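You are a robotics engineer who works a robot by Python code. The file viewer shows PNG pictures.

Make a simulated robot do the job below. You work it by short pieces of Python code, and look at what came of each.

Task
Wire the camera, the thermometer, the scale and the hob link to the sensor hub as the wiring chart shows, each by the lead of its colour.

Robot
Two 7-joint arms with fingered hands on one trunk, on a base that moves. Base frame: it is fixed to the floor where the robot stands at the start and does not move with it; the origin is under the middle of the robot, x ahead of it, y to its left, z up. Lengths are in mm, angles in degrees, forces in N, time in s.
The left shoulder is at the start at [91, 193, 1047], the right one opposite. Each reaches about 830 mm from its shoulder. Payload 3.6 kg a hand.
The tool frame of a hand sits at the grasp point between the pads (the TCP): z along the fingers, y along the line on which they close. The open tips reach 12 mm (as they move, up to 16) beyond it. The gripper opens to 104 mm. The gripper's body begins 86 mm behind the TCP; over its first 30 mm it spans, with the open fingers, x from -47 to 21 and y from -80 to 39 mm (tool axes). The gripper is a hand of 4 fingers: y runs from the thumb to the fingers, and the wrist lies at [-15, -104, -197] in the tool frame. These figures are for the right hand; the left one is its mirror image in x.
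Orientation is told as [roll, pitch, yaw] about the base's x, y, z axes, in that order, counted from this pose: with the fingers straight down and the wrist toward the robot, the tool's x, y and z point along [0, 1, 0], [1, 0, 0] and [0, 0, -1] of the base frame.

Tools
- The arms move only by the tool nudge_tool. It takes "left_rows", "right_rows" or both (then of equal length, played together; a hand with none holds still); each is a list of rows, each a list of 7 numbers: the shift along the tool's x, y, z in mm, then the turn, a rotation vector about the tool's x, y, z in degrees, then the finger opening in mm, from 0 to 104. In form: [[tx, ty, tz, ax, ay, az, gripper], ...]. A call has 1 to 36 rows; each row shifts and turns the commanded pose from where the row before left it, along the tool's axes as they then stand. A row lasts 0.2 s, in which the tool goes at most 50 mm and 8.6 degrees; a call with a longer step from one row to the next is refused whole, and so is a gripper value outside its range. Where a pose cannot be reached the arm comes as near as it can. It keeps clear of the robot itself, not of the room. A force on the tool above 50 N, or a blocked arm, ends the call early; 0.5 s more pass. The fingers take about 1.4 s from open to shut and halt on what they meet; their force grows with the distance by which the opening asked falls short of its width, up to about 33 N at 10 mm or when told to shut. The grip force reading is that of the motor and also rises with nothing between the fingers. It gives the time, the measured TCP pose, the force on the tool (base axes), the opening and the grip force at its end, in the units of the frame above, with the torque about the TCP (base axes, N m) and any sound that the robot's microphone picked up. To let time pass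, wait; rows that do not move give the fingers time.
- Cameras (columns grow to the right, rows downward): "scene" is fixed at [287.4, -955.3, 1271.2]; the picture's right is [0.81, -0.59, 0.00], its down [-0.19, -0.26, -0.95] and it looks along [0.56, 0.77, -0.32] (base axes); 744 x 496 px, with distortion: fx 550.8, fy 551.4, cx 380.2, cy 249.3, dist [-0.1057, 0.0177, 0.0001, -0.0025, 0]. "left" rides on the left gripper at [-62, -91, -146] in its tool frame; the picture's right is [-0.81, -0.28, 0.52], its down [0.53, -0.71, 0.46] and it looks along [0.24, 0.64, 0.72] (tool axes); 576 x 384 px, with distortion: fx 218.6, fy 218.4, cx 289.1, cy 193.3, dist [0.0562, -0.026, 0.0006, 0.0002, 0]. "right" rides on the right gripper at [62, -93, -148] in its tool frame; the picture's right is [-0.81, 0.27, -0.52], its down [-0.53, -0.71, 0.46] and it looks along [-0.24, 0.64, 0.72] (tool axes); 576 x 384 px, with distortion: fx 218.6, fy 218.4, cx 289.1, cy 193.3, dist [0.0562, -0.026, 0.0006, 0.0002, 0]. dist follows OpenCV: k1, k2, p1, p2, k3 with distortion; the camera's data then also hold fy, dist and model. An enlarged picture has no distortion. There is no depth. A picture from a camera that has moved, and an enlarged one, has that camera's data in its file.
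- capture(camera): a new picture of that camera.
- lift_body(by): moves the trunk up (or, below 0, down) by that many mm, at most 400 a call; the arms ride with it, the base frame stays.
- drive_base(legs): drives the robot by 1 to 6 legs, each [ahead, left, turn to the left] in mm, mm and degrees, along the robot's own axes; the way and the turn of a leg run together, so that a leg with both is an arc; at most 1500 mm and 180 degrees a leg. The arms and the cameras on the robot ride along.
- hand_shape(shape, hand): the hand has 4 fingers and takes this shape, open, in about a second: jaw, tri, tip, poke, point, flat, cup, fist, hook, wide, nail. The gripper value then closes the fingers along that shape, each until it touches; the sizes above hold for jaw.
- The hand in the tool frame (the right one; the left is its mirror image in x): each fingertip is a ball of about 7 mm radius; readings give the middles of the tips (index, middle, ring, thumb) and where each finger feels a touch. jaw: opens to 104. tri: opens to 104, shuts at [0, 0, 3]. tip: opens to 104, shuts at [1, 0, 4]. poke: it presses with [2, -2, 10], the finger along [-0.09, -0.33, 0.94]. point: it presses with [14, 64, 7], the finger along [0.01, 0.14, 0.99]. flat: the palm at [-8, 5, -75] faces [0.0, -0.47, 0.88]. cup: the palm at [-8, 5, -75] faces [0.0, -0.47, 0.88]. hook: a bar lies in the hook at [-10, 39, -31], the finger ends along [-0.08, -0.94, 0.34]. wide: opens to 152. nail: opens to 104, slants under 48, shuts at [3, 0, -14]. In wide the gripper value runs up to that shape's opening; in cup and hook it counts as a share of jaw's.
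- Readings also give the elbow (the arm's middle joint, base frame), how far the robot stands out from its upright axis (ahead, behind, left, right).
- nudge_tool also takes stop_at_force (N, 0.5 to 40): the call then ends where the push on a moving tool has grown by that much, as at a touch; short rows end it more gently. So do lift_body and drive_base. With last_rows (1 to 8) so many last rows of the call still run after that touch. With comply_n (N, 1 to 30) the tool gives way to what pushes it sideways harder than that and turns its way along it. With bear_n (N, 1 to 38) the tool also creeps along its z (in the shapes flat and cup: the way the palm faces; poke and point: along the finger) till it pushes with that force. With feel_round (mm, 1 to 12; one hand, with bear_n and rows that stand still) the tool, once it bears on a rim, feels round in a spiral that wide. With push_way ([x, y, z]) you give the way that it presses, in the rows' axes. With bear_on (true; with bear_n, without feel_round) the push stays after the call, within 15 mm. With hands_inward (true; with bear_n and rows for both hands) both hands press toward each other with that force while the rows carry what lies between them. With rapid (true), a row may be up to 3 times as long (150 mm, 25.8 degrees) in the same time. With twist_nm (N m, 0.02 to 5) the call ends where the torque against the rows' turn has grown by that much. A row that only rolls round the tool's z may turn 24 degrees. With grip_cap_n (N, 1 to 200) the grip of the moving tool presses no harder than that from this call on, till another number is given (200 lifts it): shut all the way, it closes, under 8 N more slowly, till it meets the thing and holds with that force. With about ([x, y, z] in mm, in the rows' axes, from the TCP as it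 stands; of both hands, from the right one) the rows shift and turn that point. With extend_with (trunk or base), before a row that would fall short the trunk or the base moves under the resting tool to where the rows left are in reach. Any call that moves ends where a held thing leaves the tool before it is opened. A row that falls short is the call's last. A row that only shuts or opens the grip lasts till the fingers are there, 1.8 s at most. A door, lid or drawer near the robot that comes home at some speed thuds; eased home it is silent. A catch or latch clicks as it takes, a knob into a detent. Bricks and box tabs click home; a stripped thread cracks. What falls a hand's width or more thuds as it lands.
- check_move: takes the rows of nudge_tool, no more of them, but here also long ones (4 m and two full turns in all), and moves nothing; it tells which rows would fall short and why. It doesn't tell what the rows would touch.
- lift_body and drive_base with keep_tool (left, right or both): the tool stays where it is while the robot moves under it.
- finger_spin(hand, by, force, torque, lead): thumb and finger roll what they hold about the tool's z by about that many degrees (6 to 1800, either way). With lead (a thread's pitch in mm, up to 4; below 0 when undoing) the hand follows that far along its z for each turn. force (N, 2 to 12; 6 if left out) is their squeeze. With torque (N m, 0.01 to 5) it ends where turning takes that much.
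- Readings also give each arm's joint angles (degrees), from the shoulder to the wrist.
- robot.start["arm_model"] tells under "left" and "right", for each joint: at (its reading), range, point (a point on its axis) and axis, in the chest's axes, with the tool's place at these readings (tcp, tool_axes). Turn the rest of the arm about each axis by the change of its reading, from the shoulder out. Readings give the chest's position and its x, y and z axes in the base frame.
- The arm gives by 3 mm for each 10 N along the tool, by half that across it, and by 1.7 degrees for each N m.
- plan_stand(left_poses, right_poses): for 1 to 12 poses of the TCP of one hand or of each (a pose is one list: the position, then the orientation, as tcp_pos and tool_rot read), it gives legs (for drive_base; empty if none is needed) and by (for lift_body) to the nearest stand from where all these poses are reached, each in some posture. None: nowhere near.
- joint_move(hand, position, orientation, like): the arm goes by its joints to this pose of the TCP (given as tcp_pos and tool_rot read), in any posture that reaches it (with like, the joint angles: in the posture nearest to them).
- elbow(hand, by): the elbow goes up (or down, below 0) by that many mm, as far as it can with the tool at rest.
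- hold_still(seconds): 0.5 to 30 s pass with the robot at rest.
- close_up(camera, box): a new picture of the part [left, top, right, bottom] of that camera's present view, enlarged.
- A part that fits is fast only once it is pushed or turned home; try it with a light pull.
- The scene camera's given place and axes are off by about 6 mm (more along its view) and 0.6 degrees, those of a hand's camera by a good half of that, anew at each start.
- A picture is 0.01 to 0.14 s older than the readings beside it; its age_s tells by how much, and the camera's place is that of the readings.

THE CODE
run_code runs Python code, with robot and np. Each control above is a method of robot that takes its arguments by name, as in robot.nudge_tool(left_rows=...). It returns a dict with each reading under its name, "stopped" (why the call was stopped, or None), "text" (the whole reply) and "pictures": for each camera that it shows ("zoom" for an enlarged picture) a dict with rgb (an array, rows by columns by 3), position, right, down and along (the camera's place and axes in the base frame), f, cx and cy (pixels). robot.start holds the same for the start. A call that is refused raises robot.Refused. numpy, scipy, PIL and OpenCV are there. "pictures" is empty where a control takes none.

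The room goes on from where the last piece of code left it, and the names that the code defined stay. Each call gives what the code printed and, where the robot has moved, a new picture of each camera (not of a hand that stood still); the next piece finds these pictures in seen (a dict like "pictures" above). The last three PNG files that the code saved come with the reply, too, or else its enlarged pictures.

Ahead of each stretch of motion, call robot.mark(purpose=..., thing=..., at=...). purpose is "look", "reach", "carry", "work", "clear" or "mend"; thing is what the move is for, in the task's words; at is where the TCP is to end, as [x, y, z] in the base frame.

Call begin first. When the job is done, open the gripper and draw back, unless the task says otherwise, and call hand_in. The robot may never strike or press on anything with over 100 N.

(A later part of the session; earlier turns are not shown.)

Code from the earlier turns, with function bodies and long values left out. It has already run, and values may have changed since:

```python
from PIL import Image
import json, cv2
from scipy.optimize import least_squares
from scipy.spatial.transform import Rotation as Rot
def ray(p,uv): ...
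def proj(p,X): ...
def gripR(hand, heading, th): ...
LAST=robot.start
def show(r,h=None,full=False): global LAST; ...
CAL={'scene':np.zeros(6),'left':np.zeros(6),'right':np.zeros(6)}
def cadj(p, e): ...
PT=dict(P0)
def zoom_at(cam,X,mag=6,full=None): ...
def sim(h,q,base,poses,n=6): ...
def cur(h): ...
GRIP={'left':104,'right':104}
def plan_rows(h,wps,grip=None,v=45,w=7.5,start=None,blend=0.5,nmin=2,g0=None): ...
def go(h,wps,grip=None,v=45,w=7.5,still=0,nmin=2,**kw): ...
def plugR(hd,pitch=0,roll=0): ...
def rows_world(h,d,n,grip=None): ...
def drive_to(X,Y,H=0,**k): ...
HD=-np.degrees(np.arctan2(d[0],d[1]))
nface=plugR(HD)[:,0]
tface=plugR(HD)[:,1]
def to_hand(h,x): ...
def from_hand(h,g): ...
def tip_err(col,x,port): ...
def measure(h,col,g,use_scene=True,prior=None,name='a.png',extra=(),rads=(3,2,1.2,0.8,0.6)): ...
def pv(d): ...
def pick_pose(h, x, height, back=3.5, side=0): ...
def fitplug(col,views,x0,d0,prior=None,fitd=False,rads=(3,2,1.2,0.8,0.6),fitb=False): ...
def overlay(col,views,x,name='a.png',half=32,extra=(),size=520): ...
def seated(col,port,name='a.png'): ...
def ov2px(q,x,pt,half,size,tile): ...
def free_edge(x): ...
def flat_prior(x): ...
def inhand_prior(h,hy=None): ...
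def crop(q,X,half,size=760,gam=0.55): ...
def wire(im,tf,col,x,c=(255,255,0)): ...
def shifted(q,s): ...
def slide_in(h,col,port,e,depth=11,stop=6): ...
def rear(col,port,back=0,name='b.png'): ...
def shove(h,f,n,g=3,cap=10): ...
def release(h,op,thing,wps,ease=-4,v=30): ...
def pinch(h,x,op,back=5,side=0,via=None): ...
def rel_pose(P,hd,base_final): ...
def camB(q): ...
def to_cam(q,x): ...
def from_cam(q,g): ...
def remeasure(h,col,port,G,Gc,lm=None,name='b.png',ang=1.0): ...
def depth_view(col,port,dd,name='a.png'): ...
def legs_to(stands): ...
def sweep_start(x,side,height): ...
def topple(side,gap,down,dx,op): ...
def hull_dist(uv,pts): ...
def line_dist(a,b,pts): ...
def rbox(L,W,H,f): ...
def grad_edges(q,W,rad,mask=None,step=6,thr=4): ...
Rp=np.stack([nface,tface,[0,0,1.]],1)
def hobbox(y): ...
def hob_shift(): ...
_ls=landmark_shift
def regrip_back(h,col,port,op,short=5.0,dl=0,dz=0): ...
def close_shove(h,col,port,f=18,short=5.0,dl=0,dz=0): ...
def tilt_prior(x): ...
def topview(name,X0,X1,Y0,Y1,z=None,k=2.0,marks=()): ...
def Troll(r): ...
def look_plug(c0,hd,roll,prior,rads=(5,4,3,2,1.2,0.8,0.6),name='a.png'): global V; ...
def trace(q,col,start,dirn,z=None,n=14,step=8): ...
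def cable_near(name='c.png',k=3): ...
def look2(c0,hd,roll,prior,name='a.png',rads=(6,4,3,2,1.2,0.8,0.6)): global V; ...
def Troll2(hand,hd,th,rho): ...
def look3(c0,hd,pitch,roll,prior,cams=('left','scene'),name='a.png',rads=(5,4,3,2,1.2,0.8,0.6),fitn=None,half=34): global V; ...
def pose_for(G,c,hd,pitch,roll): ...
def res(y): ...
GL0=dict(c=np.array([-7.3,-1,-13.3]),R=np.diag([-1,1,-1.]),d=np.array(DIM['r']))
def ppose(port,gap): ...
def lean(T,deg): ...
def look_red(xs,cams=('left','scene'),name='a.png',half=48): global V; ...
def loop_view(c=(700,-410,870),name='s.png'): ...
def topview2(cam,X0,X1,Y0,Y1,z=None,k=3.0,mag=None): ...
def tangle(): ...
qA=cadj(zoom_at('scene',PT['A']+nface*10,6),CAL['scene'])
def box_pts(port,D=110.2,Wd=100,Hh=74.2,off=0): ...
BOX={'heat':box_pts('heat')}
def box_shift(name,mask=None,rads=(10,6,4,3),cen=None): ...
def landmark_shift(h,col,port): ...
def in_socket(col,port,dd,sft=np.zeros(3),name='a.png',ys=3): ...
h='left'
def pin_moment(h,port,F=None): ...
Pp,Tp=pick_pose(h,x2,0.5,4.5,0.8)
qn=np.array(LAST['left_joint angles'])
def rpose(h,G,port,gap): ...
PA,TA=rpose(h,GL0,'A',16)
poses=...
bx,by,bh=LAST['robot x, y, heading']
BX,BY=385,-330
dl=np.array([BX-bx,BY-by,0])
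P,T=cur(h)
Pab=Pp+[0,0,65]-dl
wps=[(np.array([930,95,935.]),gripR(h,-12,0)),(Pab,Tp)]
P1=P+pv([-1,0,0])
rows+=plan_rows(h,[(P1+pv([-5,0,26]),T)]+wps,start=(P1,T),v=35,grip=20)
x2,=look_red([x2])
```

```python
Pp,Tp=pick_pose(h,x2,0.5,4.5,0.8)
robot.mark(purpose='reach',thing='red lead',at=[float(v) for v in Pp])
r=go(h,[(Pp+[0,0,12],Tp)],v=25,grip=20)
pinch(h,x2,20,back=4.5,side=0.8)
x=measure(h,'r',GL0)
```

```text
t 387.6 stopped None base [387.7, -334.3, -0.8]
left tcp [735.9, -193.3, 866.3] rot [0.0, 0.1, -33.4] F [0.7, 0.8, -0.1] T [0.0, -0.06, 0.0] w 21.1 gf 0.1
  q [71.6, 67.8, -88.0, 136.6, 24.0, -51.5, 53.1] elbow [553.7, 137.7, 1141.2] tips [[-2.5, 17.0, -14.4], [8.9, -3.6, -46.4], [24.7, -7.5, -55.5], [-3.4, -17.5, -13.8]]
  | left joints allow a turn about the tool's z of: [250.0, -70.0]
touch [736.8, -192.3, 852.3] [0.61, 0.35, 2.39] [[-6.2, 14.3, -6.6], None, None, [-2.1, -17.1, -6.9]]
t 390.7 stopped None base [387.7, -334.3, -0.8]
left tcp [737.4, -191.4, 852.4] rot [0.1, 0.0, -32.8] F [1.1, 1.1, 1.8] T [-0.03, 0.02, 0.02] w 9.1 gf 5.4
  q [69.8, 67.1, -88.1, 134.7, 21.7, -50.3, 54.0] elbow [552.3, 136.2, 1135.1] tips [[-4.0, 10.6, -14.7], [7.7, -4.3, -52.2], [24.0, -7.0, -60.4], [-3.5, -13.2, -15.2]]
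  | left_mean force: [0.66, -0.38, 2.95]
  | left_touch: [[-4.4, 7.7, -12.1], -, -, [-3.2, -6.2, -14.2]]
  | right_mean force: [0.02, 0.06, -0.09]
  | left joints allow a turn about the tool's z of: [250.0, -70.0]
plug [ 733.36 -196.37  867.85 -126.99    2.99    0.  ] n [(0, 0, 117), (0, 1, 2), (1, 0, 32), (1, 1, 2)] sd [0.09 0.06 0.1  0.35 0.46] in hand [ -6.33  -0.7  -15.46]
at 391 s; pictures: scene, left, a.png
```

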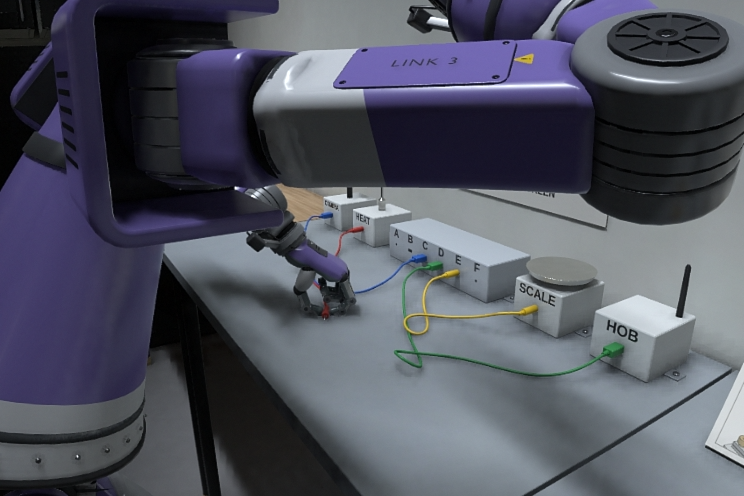

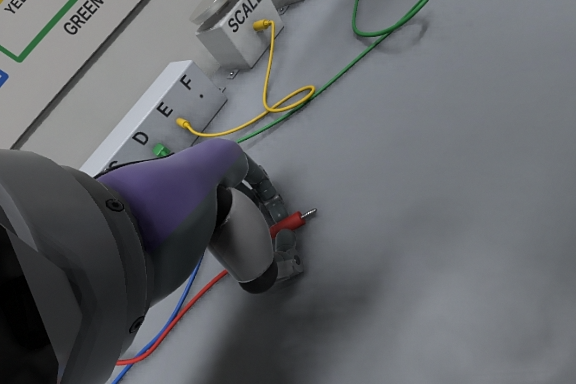

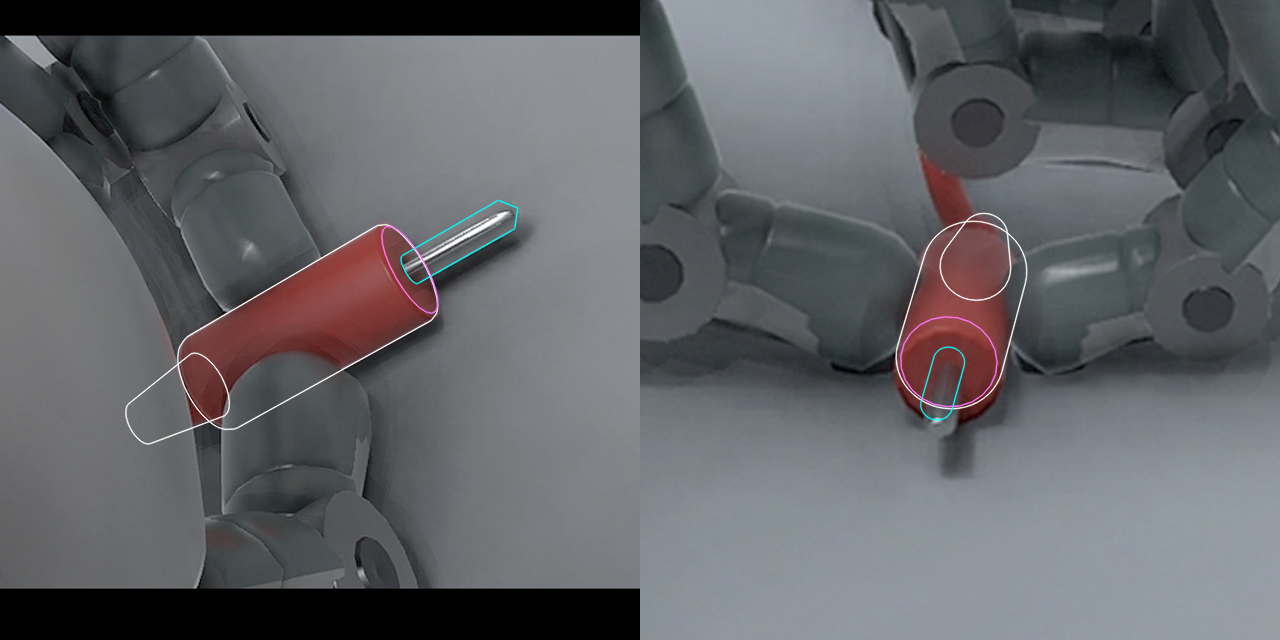

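```python
G=dict(c=np.array([-7.0,-0.9,-14.4]),R=GL0['R'],d=GL0['d'])
PA,TA=rpose(h,G,'A',17)
robot.mark(purpose='carry',thing='red lead',at=[float(v) for v in PA])
P,T=cur(h)
rows=rows_world(h,[0,0,24],3,grip=0)
P1=P+[0,0,22]
wps=[(P+[15,12,48],gripR(h,-112,0)),(np.array([830,-100,905.]),gripR(h,-55,0)),(PA-nface*42+[0,0,10],gripR(h,-10,0)),(PA,TA)]
rows+=plan_rows(h,wps,start=(P1,T),v=24,w=6.5,grip=0)+[[0,0,0,0,0,0,0]]
print(len(rows));print(robot.check_move(left_rows=rows)['text'])
r=show(robot.nudge_tool(left_rows=rows,grip_cap_n=8),h)
x=measure(h,'r',G,extra=[PT['A']]);print(tip_err('r',x,'A'))
```

```text
25
every row is in reach
left fingertips at the last pose, as now bent (base frame): [[963.0, -25.0, 896.0], [950.0, -38.0, 934.0], [933.0, -40.0, 942.0], [960.0, -48.0, 898.0]]
t 396.1 stopped None base [387.7, -334.3, -0.8]
left tcp [956.8, -34.9, 880.2] rot [-0.3, 0.2, 85.6] F [-1.0, 0.4, -0.1] T [0.02, 0.03, -0.04] w 6.7 gf 8.3
  q [80.9, 33.8, -66.5, 72.9, 32.1, -105.5, 117.2] elbow [682.0, 8.7, 1104.3] tips [[-4.2, 8.7, -14.6], [8.0, -2.4, -58.2], [24.9, -4.4, -66.3], [-3.2, -12.6, -15.1]]
  | left_touch: [[-3.1, 4.8, -13.7], -, -, [-3.1, -6.1, -13.8]]
  | left joints allow a turn about the tool's z of: [180.0, -50.0]
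plug [963.95 -34.95 892.8   -6.52   0.73  -0.2 ] n [(0, 0, 77), (0, 1, 10), (1, 0, 21), (1, 1, 15)] sd [0.21 0.17 0.25 0.79 0.99] in hand [ -7.2    0.45 -12.56]
[-17.48  -1.51  -2.81  -2.6    0.73  -0.2 ]
at 396 s; pictures: scene, left, a.png
```

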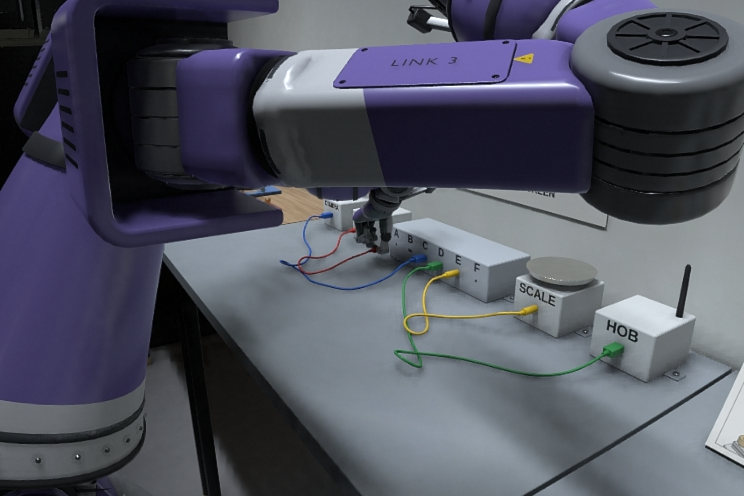

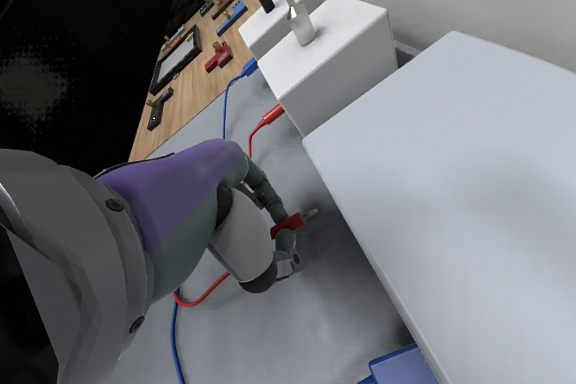

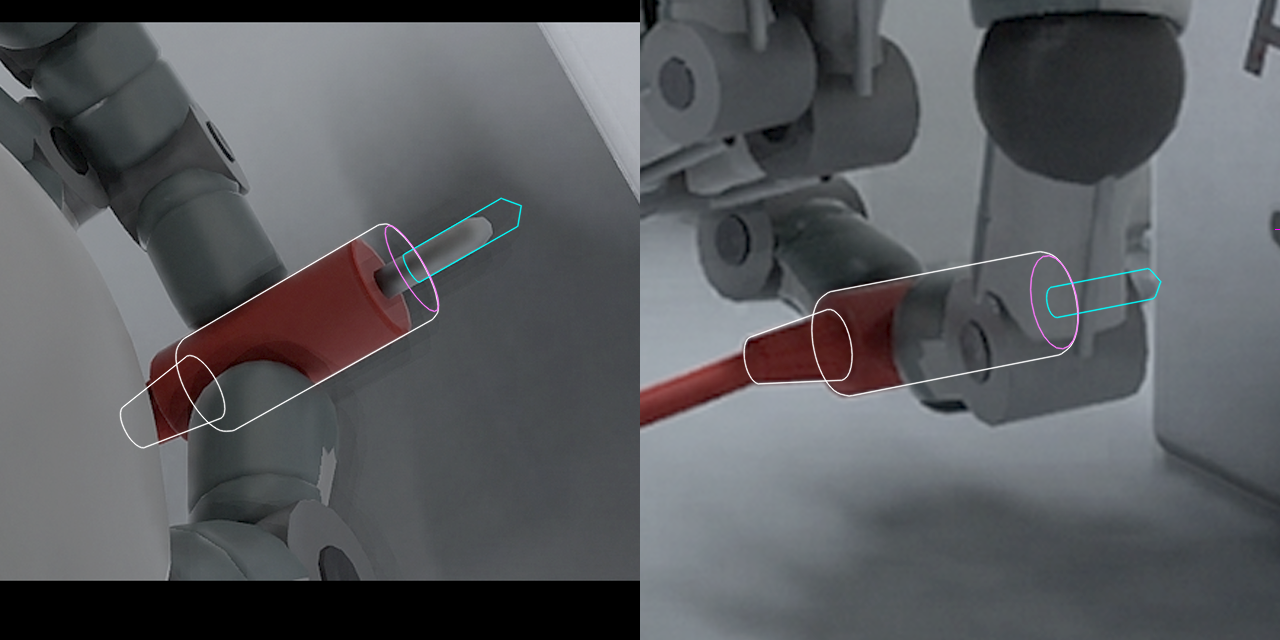

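```python
print(BOX.keys())
for k in BOX: print(k,np.round((BOX[k]-PT['A'])@Rp,1).min(0),np.round((BOX[k]-PT['A'])@Rp,1).max(0))
qs=cadj(zoom_at('scene',PT['A']-nface*30,6),CAL['scene']);a,tf=crop(qs,PT['A']-nface*32,42,1100,0.7)
cv2.drawMarker(a,tuple(int(v) for v in tf(PT['A'])[0]),(255,0,255),0,14)
Image.fromarray(a).save('a.png')
a,tf=crop(qA,PT['A']-nface*32,42,700,0.7);cv2.drawMarker(a,tuple(int(v) for v in tf(PT['A'])[0]),(255,0,255),0,14)
Image.fromarray(a).save('b.png')
```

```text
dict_keys(['heat'])
heat [ -0.   95.  -35.2] [110.2 195.   39. ]
at 396 s; pictures: a.png, b.png
```

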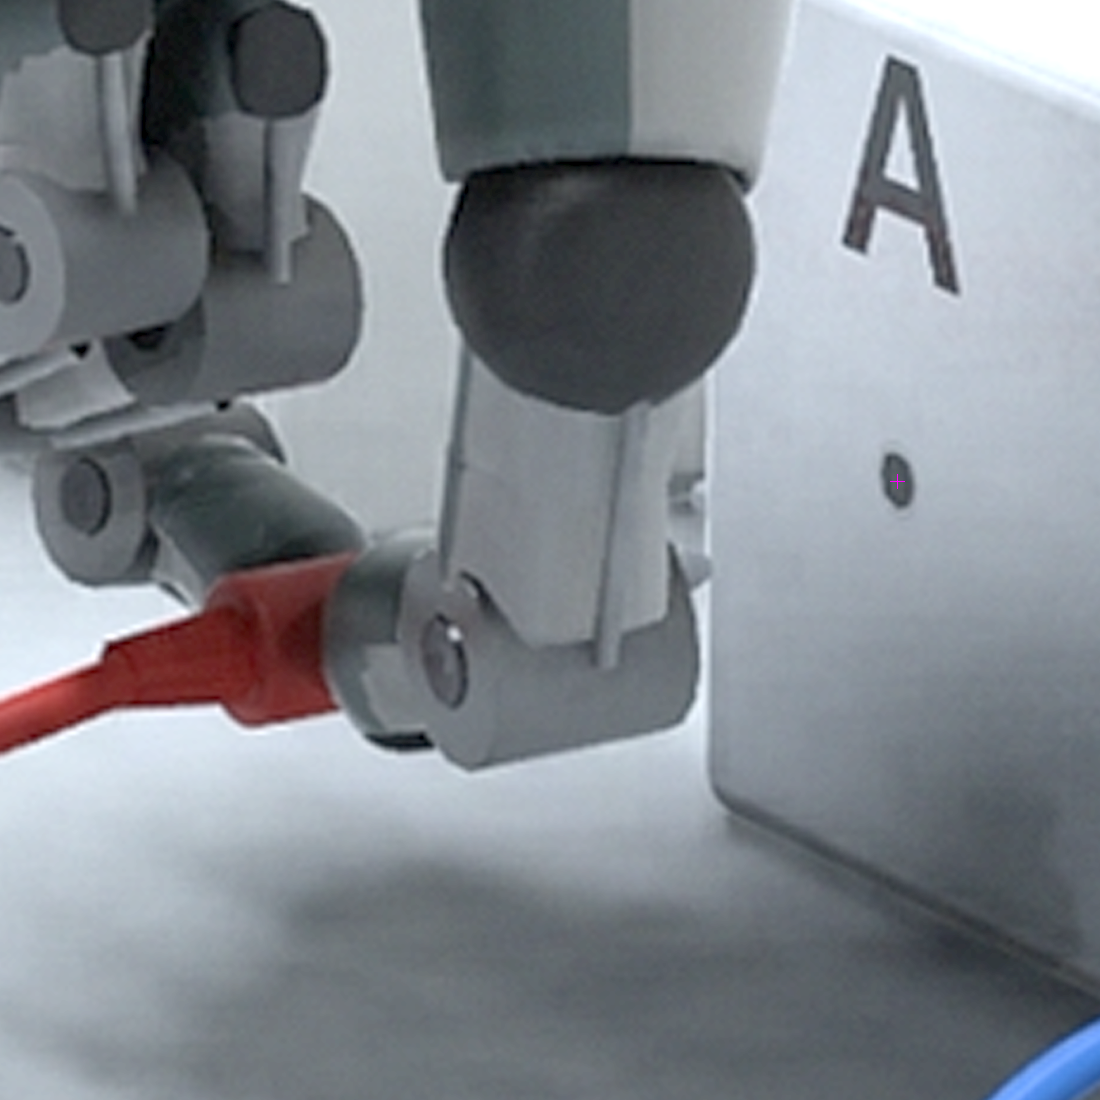

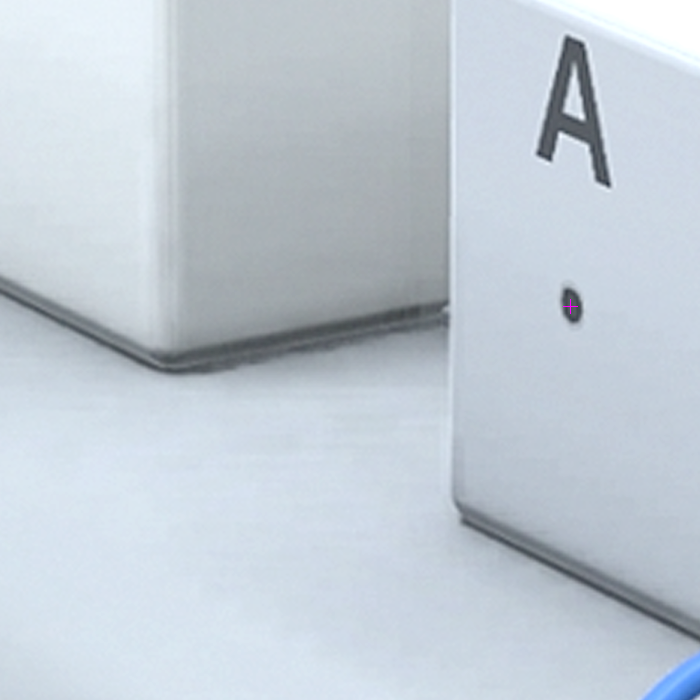

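```python
Bh=(BOX['heat']-PT['A'])@Rp
def hubbox(p):
    B=Bh.copy();l=B[:,1]>145;B[l,1]+=p[0]-195;B[~l,1]+=p[1]-95
    B[Bh[:,0]>55,0]+=p[2]-110.2;B[Bh[:,2]>0,2]+=p[3]-39
    return PT['A']+B@Rp.T
qh=cadj(zoom_at('scene',PT['D']+pv([50,20,10]),3.5),CAL['scene'])
p=np.array([26,-286,110,39.])
for rad in (10,6,3,2):
    E=grad_edges(qh,hubbox(p),rad,thr=4)
    p=least_squares(lambda z:hull_dist(proj(qh,hubbox(z)),E),p,loss='cauchy',f_scale=0.5).x
print(p,len(E))
im=qh['rgb'].copy();cv2.polylines(im,[cv2.convexHull(np.round(proj(qh,hubbox(p))*8).astype(np.int32))],True,(255,255,0),1,cv2.LINE_AA,3)
for p_ in E: cv2.circle(im,tuple(np.round(p_*8).astype(int)),8,(255,0,0),-1,cv2.LINE_AA,3)
Image.fromarray(im).resize((1488,992),Image.LANCZOS).save('a.png')
BOX['A']=hubbox(p)
s1=box_shift('A',cen=PT['A']+pv([20,0,25]))
Image.open('c.png').save('b.png')
s2=box_shift('heat',cen=PT['heat']+pv([40,-20,20]))
print(_ls(h,'r','heat')@Rp)
```

```text
[  30.98 -289.24  110.87   38.8 ] 139
Traceback (most recent call last):
  File "code201", line 16, in <module>
    s1=box_shift('A',cen=PT['A']+pv([20,0,25]))
  File "code177", line 10, in box_shift
    s_=least_squares(lambda z:np.r_[hull_dist(proj(shifted(qb,Rp@z),B),pH),z/2],s_,loss='cauchy',f_scale=0.5).x
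       ~~~~~~~~~~~~~^^^^^^^^^^^^^^^^^^^^^^^^^^^^^^^^^^^^^^^^^^^^^^^^^^^^^^^^^^^^^^^^^^^^^^^^^^^^^^^^^^^^^^^^^
  File "code177", line 10, in <lambda>
    s_=least_squares(lambda z:np.r_[hull_dist(proj(shifted(qb,Rp@z),B),pH),z/2],s_,loss='cauchy',f_scale=0.5).x
                                    ~~~~~~~~~^^^^^^^^^^^^^^^^^^^^^^^^^^^^^
  File "code104", line 2, in hull_dist
    H=ConvexHull(uv);return (pts@H.equations[:,:2].T+H.equations[:,2]).max(1)
                             ~~~^~~~~~~~~~~~~~~~~~~~
ValueError: matmul: Input operand 1 has a mismatch in its core dimension 0, with gufunc signature (n?,k),(k,m?)->(n?,m?) (size 2 is different from 0)
at 396 s; pictures: a.png
```

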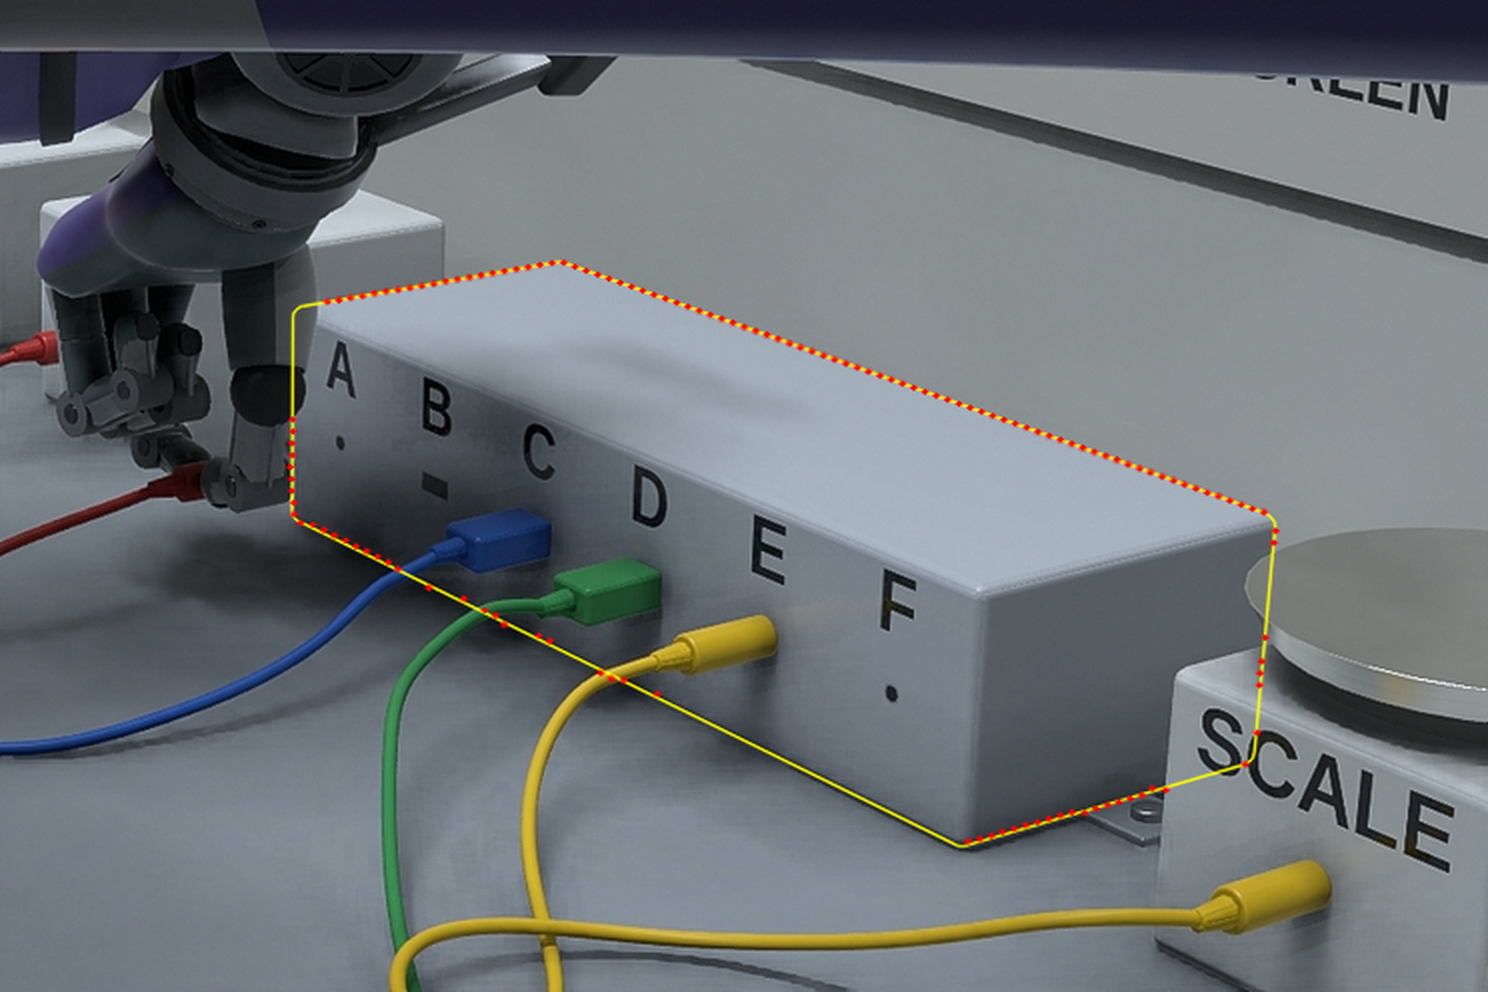

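```python
BOX['A']=hubbox([30.6,-75,110.5,38.9])
def hub_shift(name='c.png',rot=False):
    qb=cadj(zoom_at('left',PT['A']+pv([42,25,30]),1.45),CAL['left']);s_=np.zeros(3)
    BA,BH=BOX['A'],BOX['heat']
    def tA(c):
        o,d=ray(qb,c);p_=o+d*(PT['A'][2]+38-o[2])/d[2];return (p_-PT['A'])@tface>-62
    hA=lambda s:proj(shifted(qb,Rp@s),BA)
    mH=lambda c: hull_dist(hA(s_),c[None])[0]>6
    for rad in (10,6,4,2.5):
        q_=shifted(qb,Rp@s_);pA=grad_edges(q_,BA,rad,thr=4,mask=tA);pH=grad_edges(q_,BH,rad,thr=4,mask=mH)
        res=least_squares(lambda z:np.r_[hull_dist(hA(z),pA),0.7*hull_dist(proj(shifted(qb,Rp@z),BH),pH),z/4],s_,loss='cauchy',f_scale=0.5);s_=res.x
    im=qb['rgb'].copy()
    for B in(BA,BH): cv2.polylines(im,[cv2.convexHull(np.round(proj(shifted(qb,Rp@s_),B)*8).astype(np.int32))],True,(255,255,0),1,cv2.LINE_AA,3)
    for p_ in np.r_[pA,pH]: cv2.circle(im,tuple(np.round(p_*8).astype(int)),8,(255,0,0),-1,cv2.LINE_AA,3)
    Image.fromarray(im).resize((1296,864),Image.LANCZOS).save(name);print('camera shift',s_,len(pA),len(pH),'med res',np.median(np.abs(res.fun)));return Rp@s_
s=hub_shift()
print('red plug landmark',_ls(h,'r','heat')@Rp)
V=[shifted(measure.V[0],s),measure.V[1]]
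x=fitplug('r',V,x[:6],x[6:],prior=lambda y:[y[5]/0.1],rads=(4,3,2,1.2,0.8,0.6));print(tip_err('r',x,'A'),fitplug.n,fitplug.sd)
overlay('r',V,x,'b.png',size=640,extra=[PT['A']],half=36)
```

```text
camera shift [ 2.55 -0.26 -0.63] 102 60 med res 0.157256347868973
camera shift 2.5339510993485064 -0.11474217771836759 -0.5935166213628236 [(0, 0, 78), (0, 1, 28)]
red plug landmark [ 2.53 -0.11 -0.59]
[-18.34  -2.08  -2.63  -2.2    0.46  -0.2 ] [(0, 0, 111), (0, 1, 3), (1, 0, 23), (1, 1, 15)] [0.1  0.17 0.24 0.77 1.  ]
at 396 s; pictures: c.png, b.png
```

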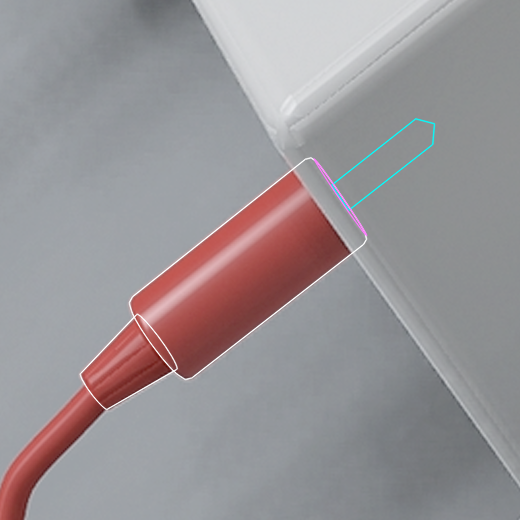

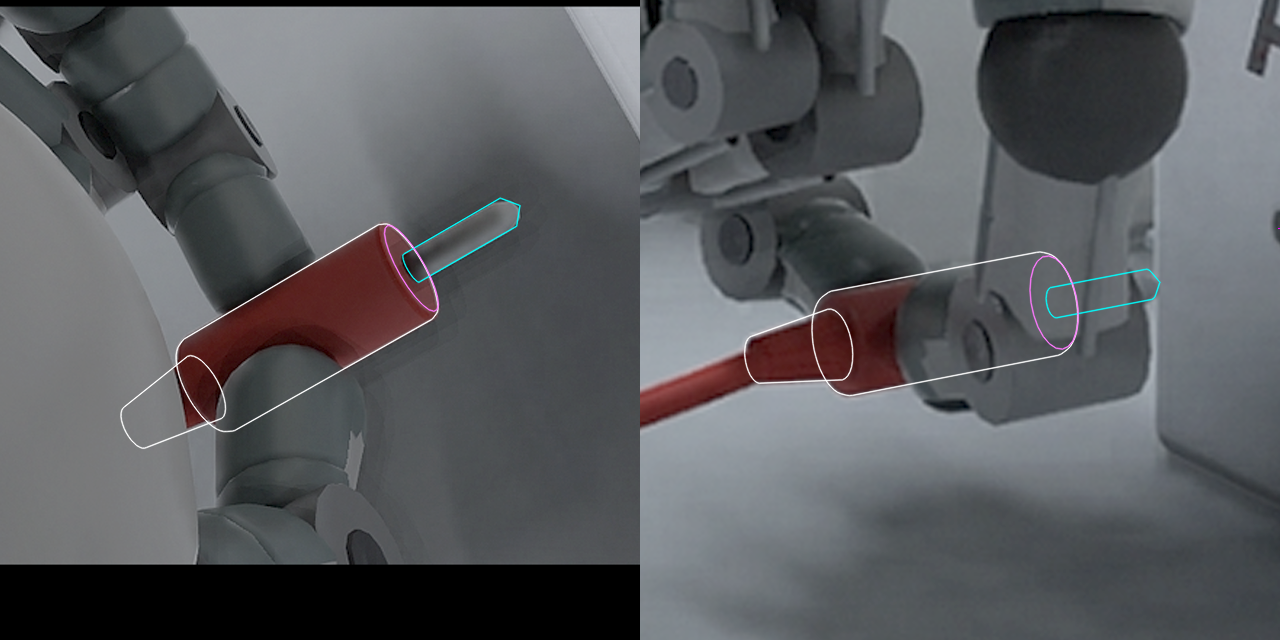

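```python
e=tip_err('r',x,'A');P,T=cur(h)
tip=x[:3]+plugR(*x[3:6])[:,0]*(14.25+14)
Rz=Rot.from_euler('z',-e[3],degrees=True).as_matrix()
tip2=PT['A']-nface*4.2
P2=tip2+Rz@(P-tip);T2=Rz@T
robot.mark(purpose='carry',thing='red lead',at=[float(v) for v in P2])
G=to_hand(h,x);Gc=to_cam(V[0],x)
r=go(h,[(P2,T2)],v=7,still=1)
def meas_A(x0):
    s=hub_shift();a=plugR(*x0[3:6])[:,0]
    V=[shifted(cadj(zoom_at(h,x0[:3]+a*6,5),CAL[h]),s),cadj(zoom_at('scene',x0[:3]+a*8,6),CAL['scene'])]
    xc=from_cam(V[0],Gc);los=xc[:3]-V[0]['position'];los/=np.linalg.norm(los)
    x=fitplug('r',V,xc[:6],xc[6:],prior=lambda y:[y[5]/0.1,(y[:3]-xc[:3])@los/1.0,(y[4]-xc[4])/2],rads=(3,2,1.2,0.8,0.6))
    print('both',tip_err('r',x,'A'),'carried',tip_err('r',xc,'A'),fitplug.n,fitplug.sd)
    overlay('r',V,x,'b.png',size=700,extra=[PT['A']],half=40);meas_A.V=V;return x
x=meas_A(from_hand(h,G))
```

```text
t 397.3 stopped None base [387.7, -334.3, -0.8]
left tcp [972.6, -36.2, 884.5] rot [0.0, 0.3, 87.9] F [0.4, 0.0, -0.5] T [0.01, -0.01, -0.01] w 6.7 gf 8.5
  q [82.9, 30.4, -66.1, 66.1, 31.8, -104.9, 116.2] elbow [693.7, -13.7, 1108.7] tips [[-4.2, 8.7, -14.6], [8.0, -2.4, -58.2], [24.9, -4.4, -66.3], [-3.2, -12.6, -15.1]]
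  | left_touch: [[-3.2, 5.4, -13.3], -, -, [-3.6, -7.7, -13.3]]
  | left joints allow a turn about the tool's z of: [170.0, -30.0]
camera shift [ 1.63  0.27 -0.06] 93 66 med res 0.17225116051605197
both [-3.03 -0.31  1.49  0.18  0.39 -0.33] carried [-3.01 -0.22  1.24  0.1   0.26 -0.33] [(0, 0, 113), (0, 1, 3), (1, 0, 23), (1, 1, 14)] [0.1  0.16 0.22 0.71 0.88]
at 397 s; pictures: scene, left, c.png, b.png
```

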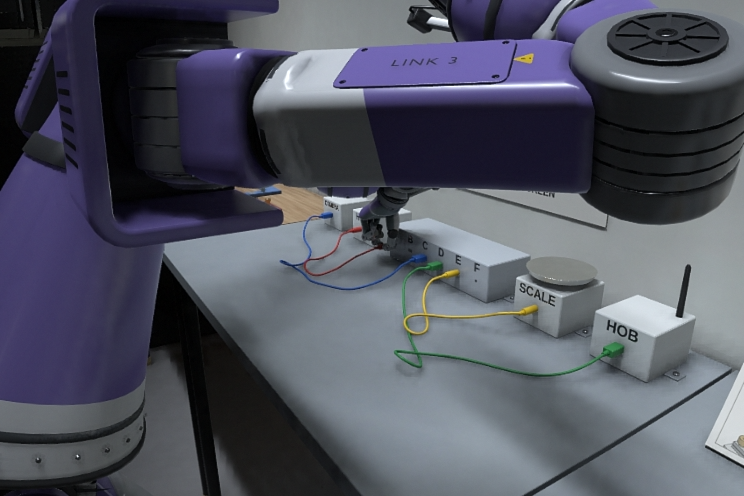

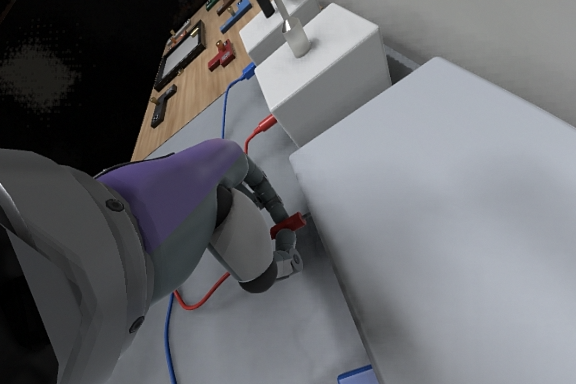

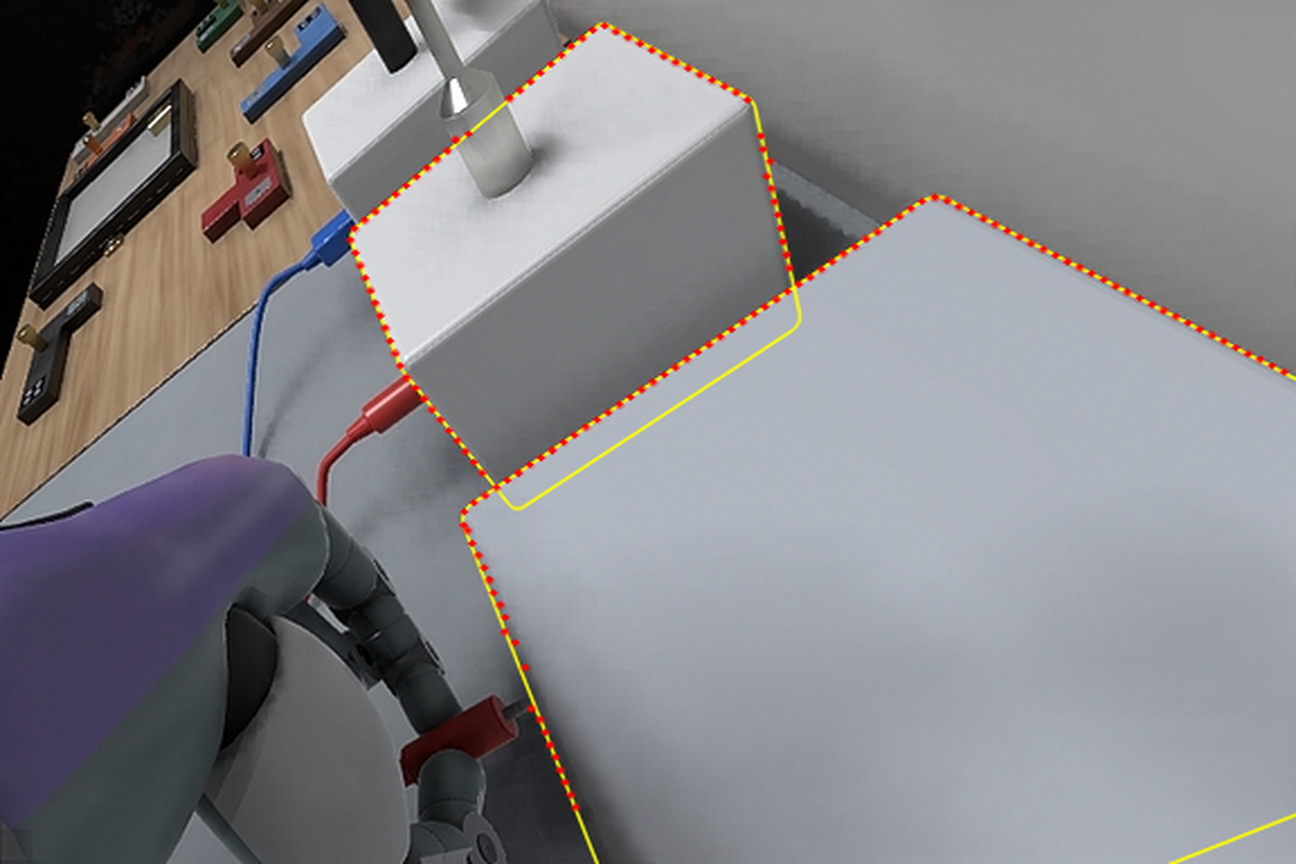

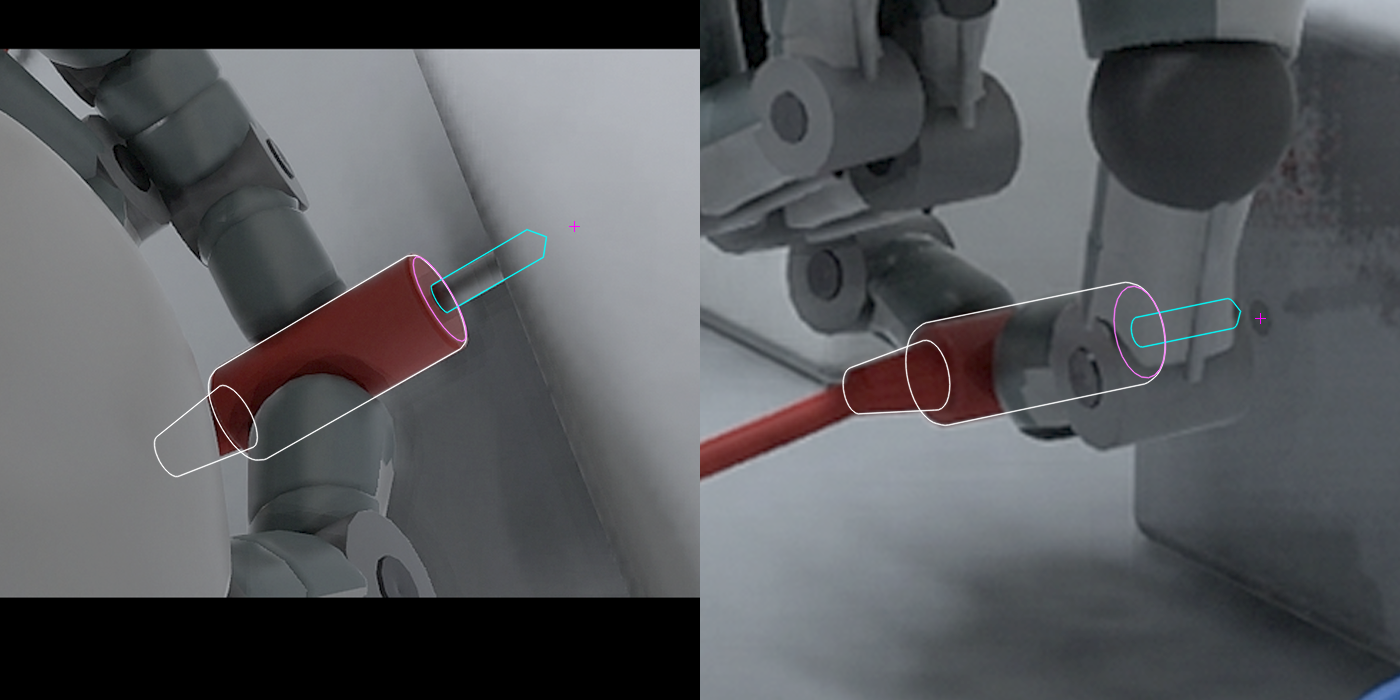

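```python
e=tip_err('r',x,'A');e[2]=1.4
G=to_hand(h,x);Gc=to_cam(meas_A.V[0],x)
d=slide_in(h,'r','A',e,depth=10,stop=6)
sft=hub_shift(); y=in_socket('r','A',min(d,9.5),sft)
```

```text
t 399.9 stopped stopped in row 9 (left hand): the force on the tool changed by as much as was asked; the commanded pose now lies on the row's line, as far along as the tool got base [387.8, -334.3, -0.8]
left tcp [985.4, -35.8, 883.1] rot [0.0, 0.3, 87.9] F [-1.8, -0.2, 0.3] T [0.01, -0.05, -0.03] w 6.5 gf 8.5
  q [84.1, 27.9, -66.1, 60.7, 31.0, -102.8, 114.3] elbow [699.6, -21.3, 1110.8] tips [[-4.2, 8.7, -14.6], [8.0, -2.4, -58.2], [24.9, -4.4, -66.3], [-1.7, -12.2, -14.9]]
  | left_touch: [[-2.8, 4.0, -13.1], -, -, [-1.6, -7.3, -13.5]]
  | left joints allow a turn about the tool's z of: [160.0, -30.0]
  | stopped in row 9 (left hand): the force on the tool changed by as much as was asked; the commanded pose now lies on the row's line, as far along as the tool got
depth by travel 9.707741251410816 F [-1.78 -0.32  0.3 ]
camera shift [ 3.    0.52 -1.44] 97 66 med res 0.18228208083411912
A in socket [ 9.03  0.74  0.04 -0.09  0.12  0.  ] by TCP [ -5.02   0.15 -12.85] tips rel. plug [[-1.1, 8.5, 1.7], [-2.9, -12.4, 2.1]] [(0, 0, 61), (0, 1, 2)]
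at 400 s; pictures: scene, left, c.png, a.png
```

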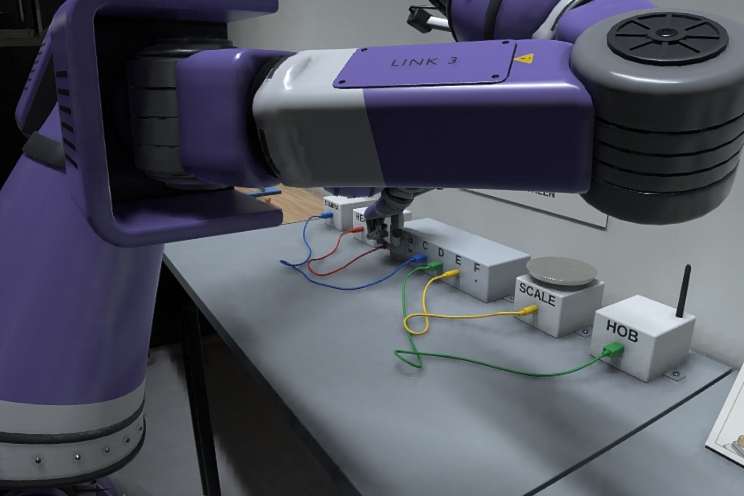

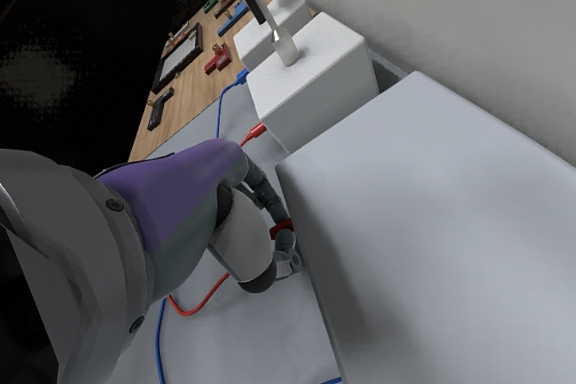

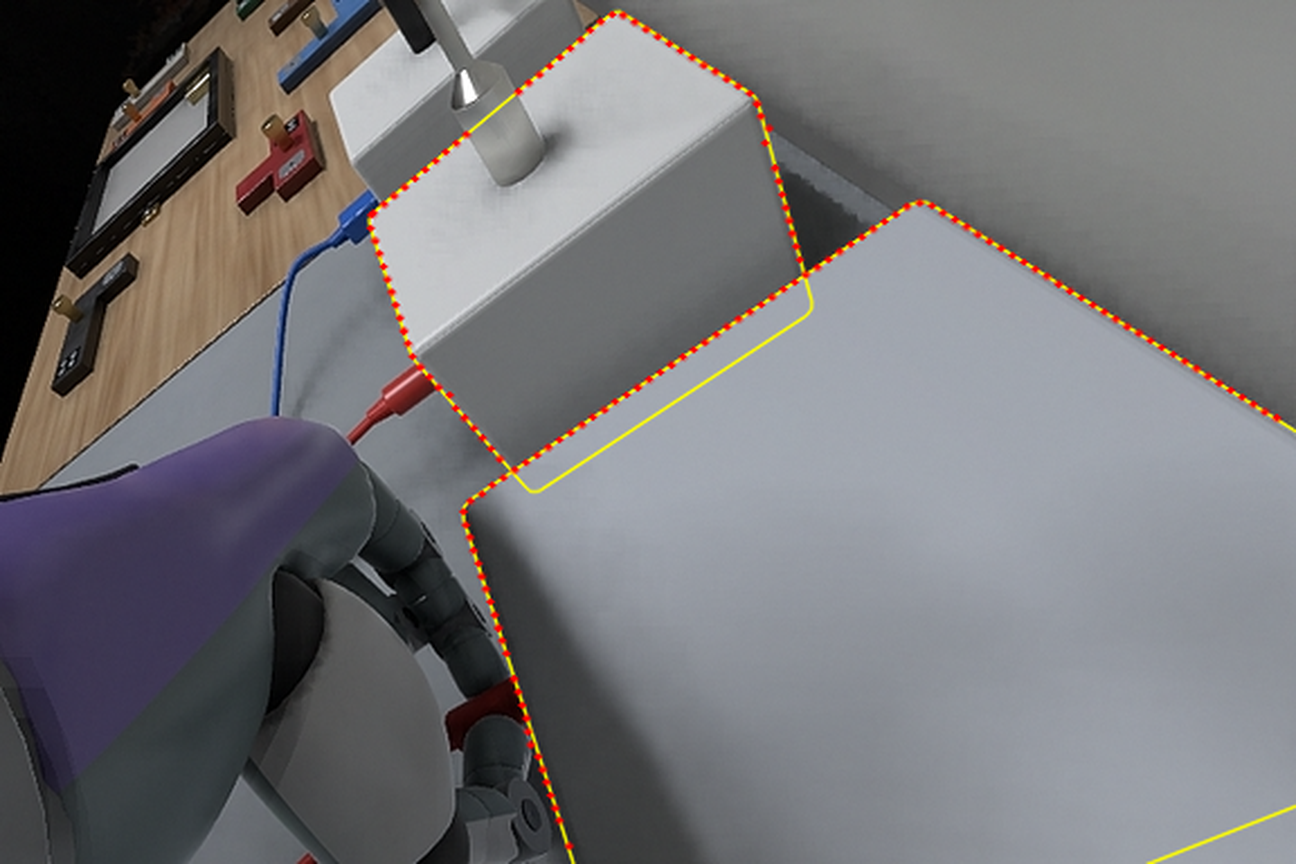

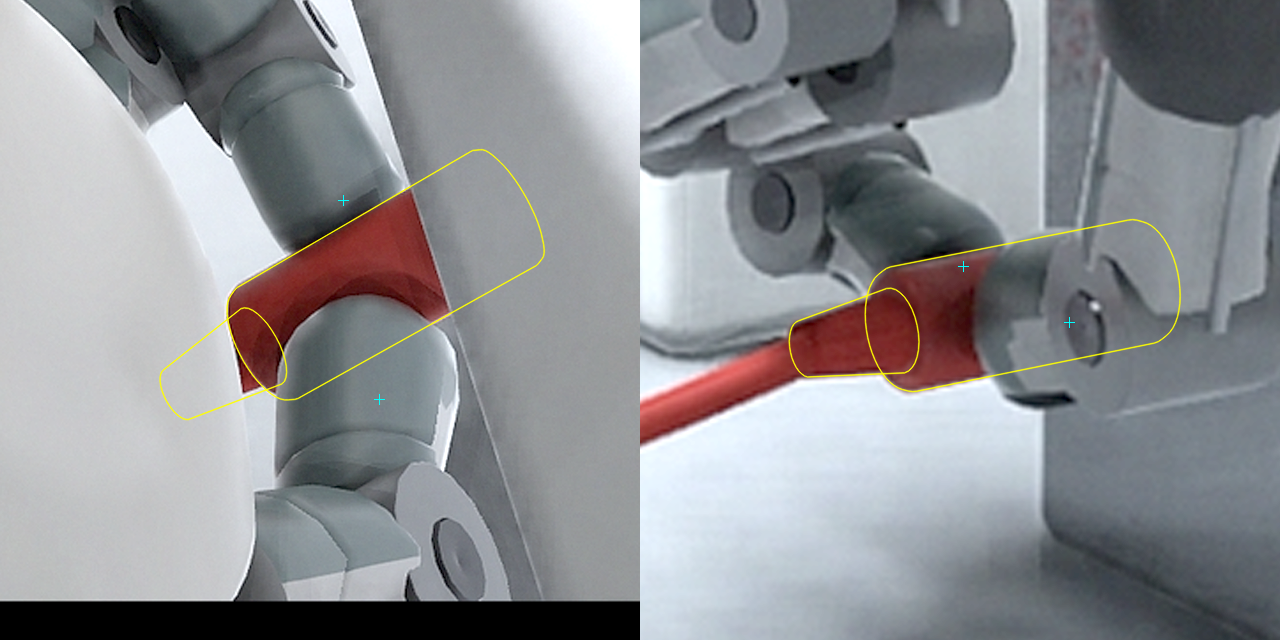

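```python
rel=(np.array([975.6,109.8,880.6])-PT['heat'])@Rp+np.array([1.6,1.2,-1.5]);print('true rel that worked',rel)
Pb=PT['A']+pv(rel-np.array([2.4,0.3,-0.9])+[-0.3,0.3,0]);Tb=gripR(h,HD+8,0)
robot.mark(purpose='work',thing='red lead',at=[float(v) for v in Pb])
P,T=cur(h)
rows=rows_world(h,pv([-0.8,0,0]),1,grip=0)+[[0,0,0,0,0,0,16]];GRIP[h]=16
rows+=plan_rows(h,[(Pb,Tb)],v=9,grip=16,start=(P+pv([-0.5,0,0]),T))+[[0,0,0,0,0,0,16]]
r=show(robot.nudge_tool(left_rows=rows),h)
sft=hub_shift(); y=in_socket('r','A',9,sft)
print('true rel now',(cur(h)[0]+sft-PT['A'])@Rp)
```

```text
true rel that worked [-42.37   1.14 -16.75]
t 402.0 stopped None base [387.7, -334.3, -0.8]
left tcp [965.0, -33.7, 882.1] rot [0.1, -0.1, 94.0] F [-0.4, 0.2, -0.1] T [0.0, 0.01, 0.02] w 15.9 gf 0.0
  q [82.1, 29.1, -64.3, 64.2, 31.4, -107.9, 120.2] elbow [696.7, -16.2, 1105.0] tips [[-3.2, 15.8, -11.8], [8.3, -4.2, -47.5], [25.0, -6.5, -55.9], [-3.9, -16.2, -15.0]]
  | left joints allow a turn about the tool's z of: [180.0, -30.0]
camera shift [ 3.12 -0.15 -0.04] 100 62 med res 0.007882657251798264
A in socket [ 9.03 -0.1   0.13 -0.4   0.48  0.  ] by TCP [-25.11  -4.48 -13.8 ] tips rel. plug [[-24.5, 17.1, -1.9], [-19.4, -14.5, 1.2]] [(0, 0, 104), (0, 1, 36)]
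true rel now [-41.61   0.94 -13.9 ]
at 402 s; pictures: scene, left, c.png, a.png
```

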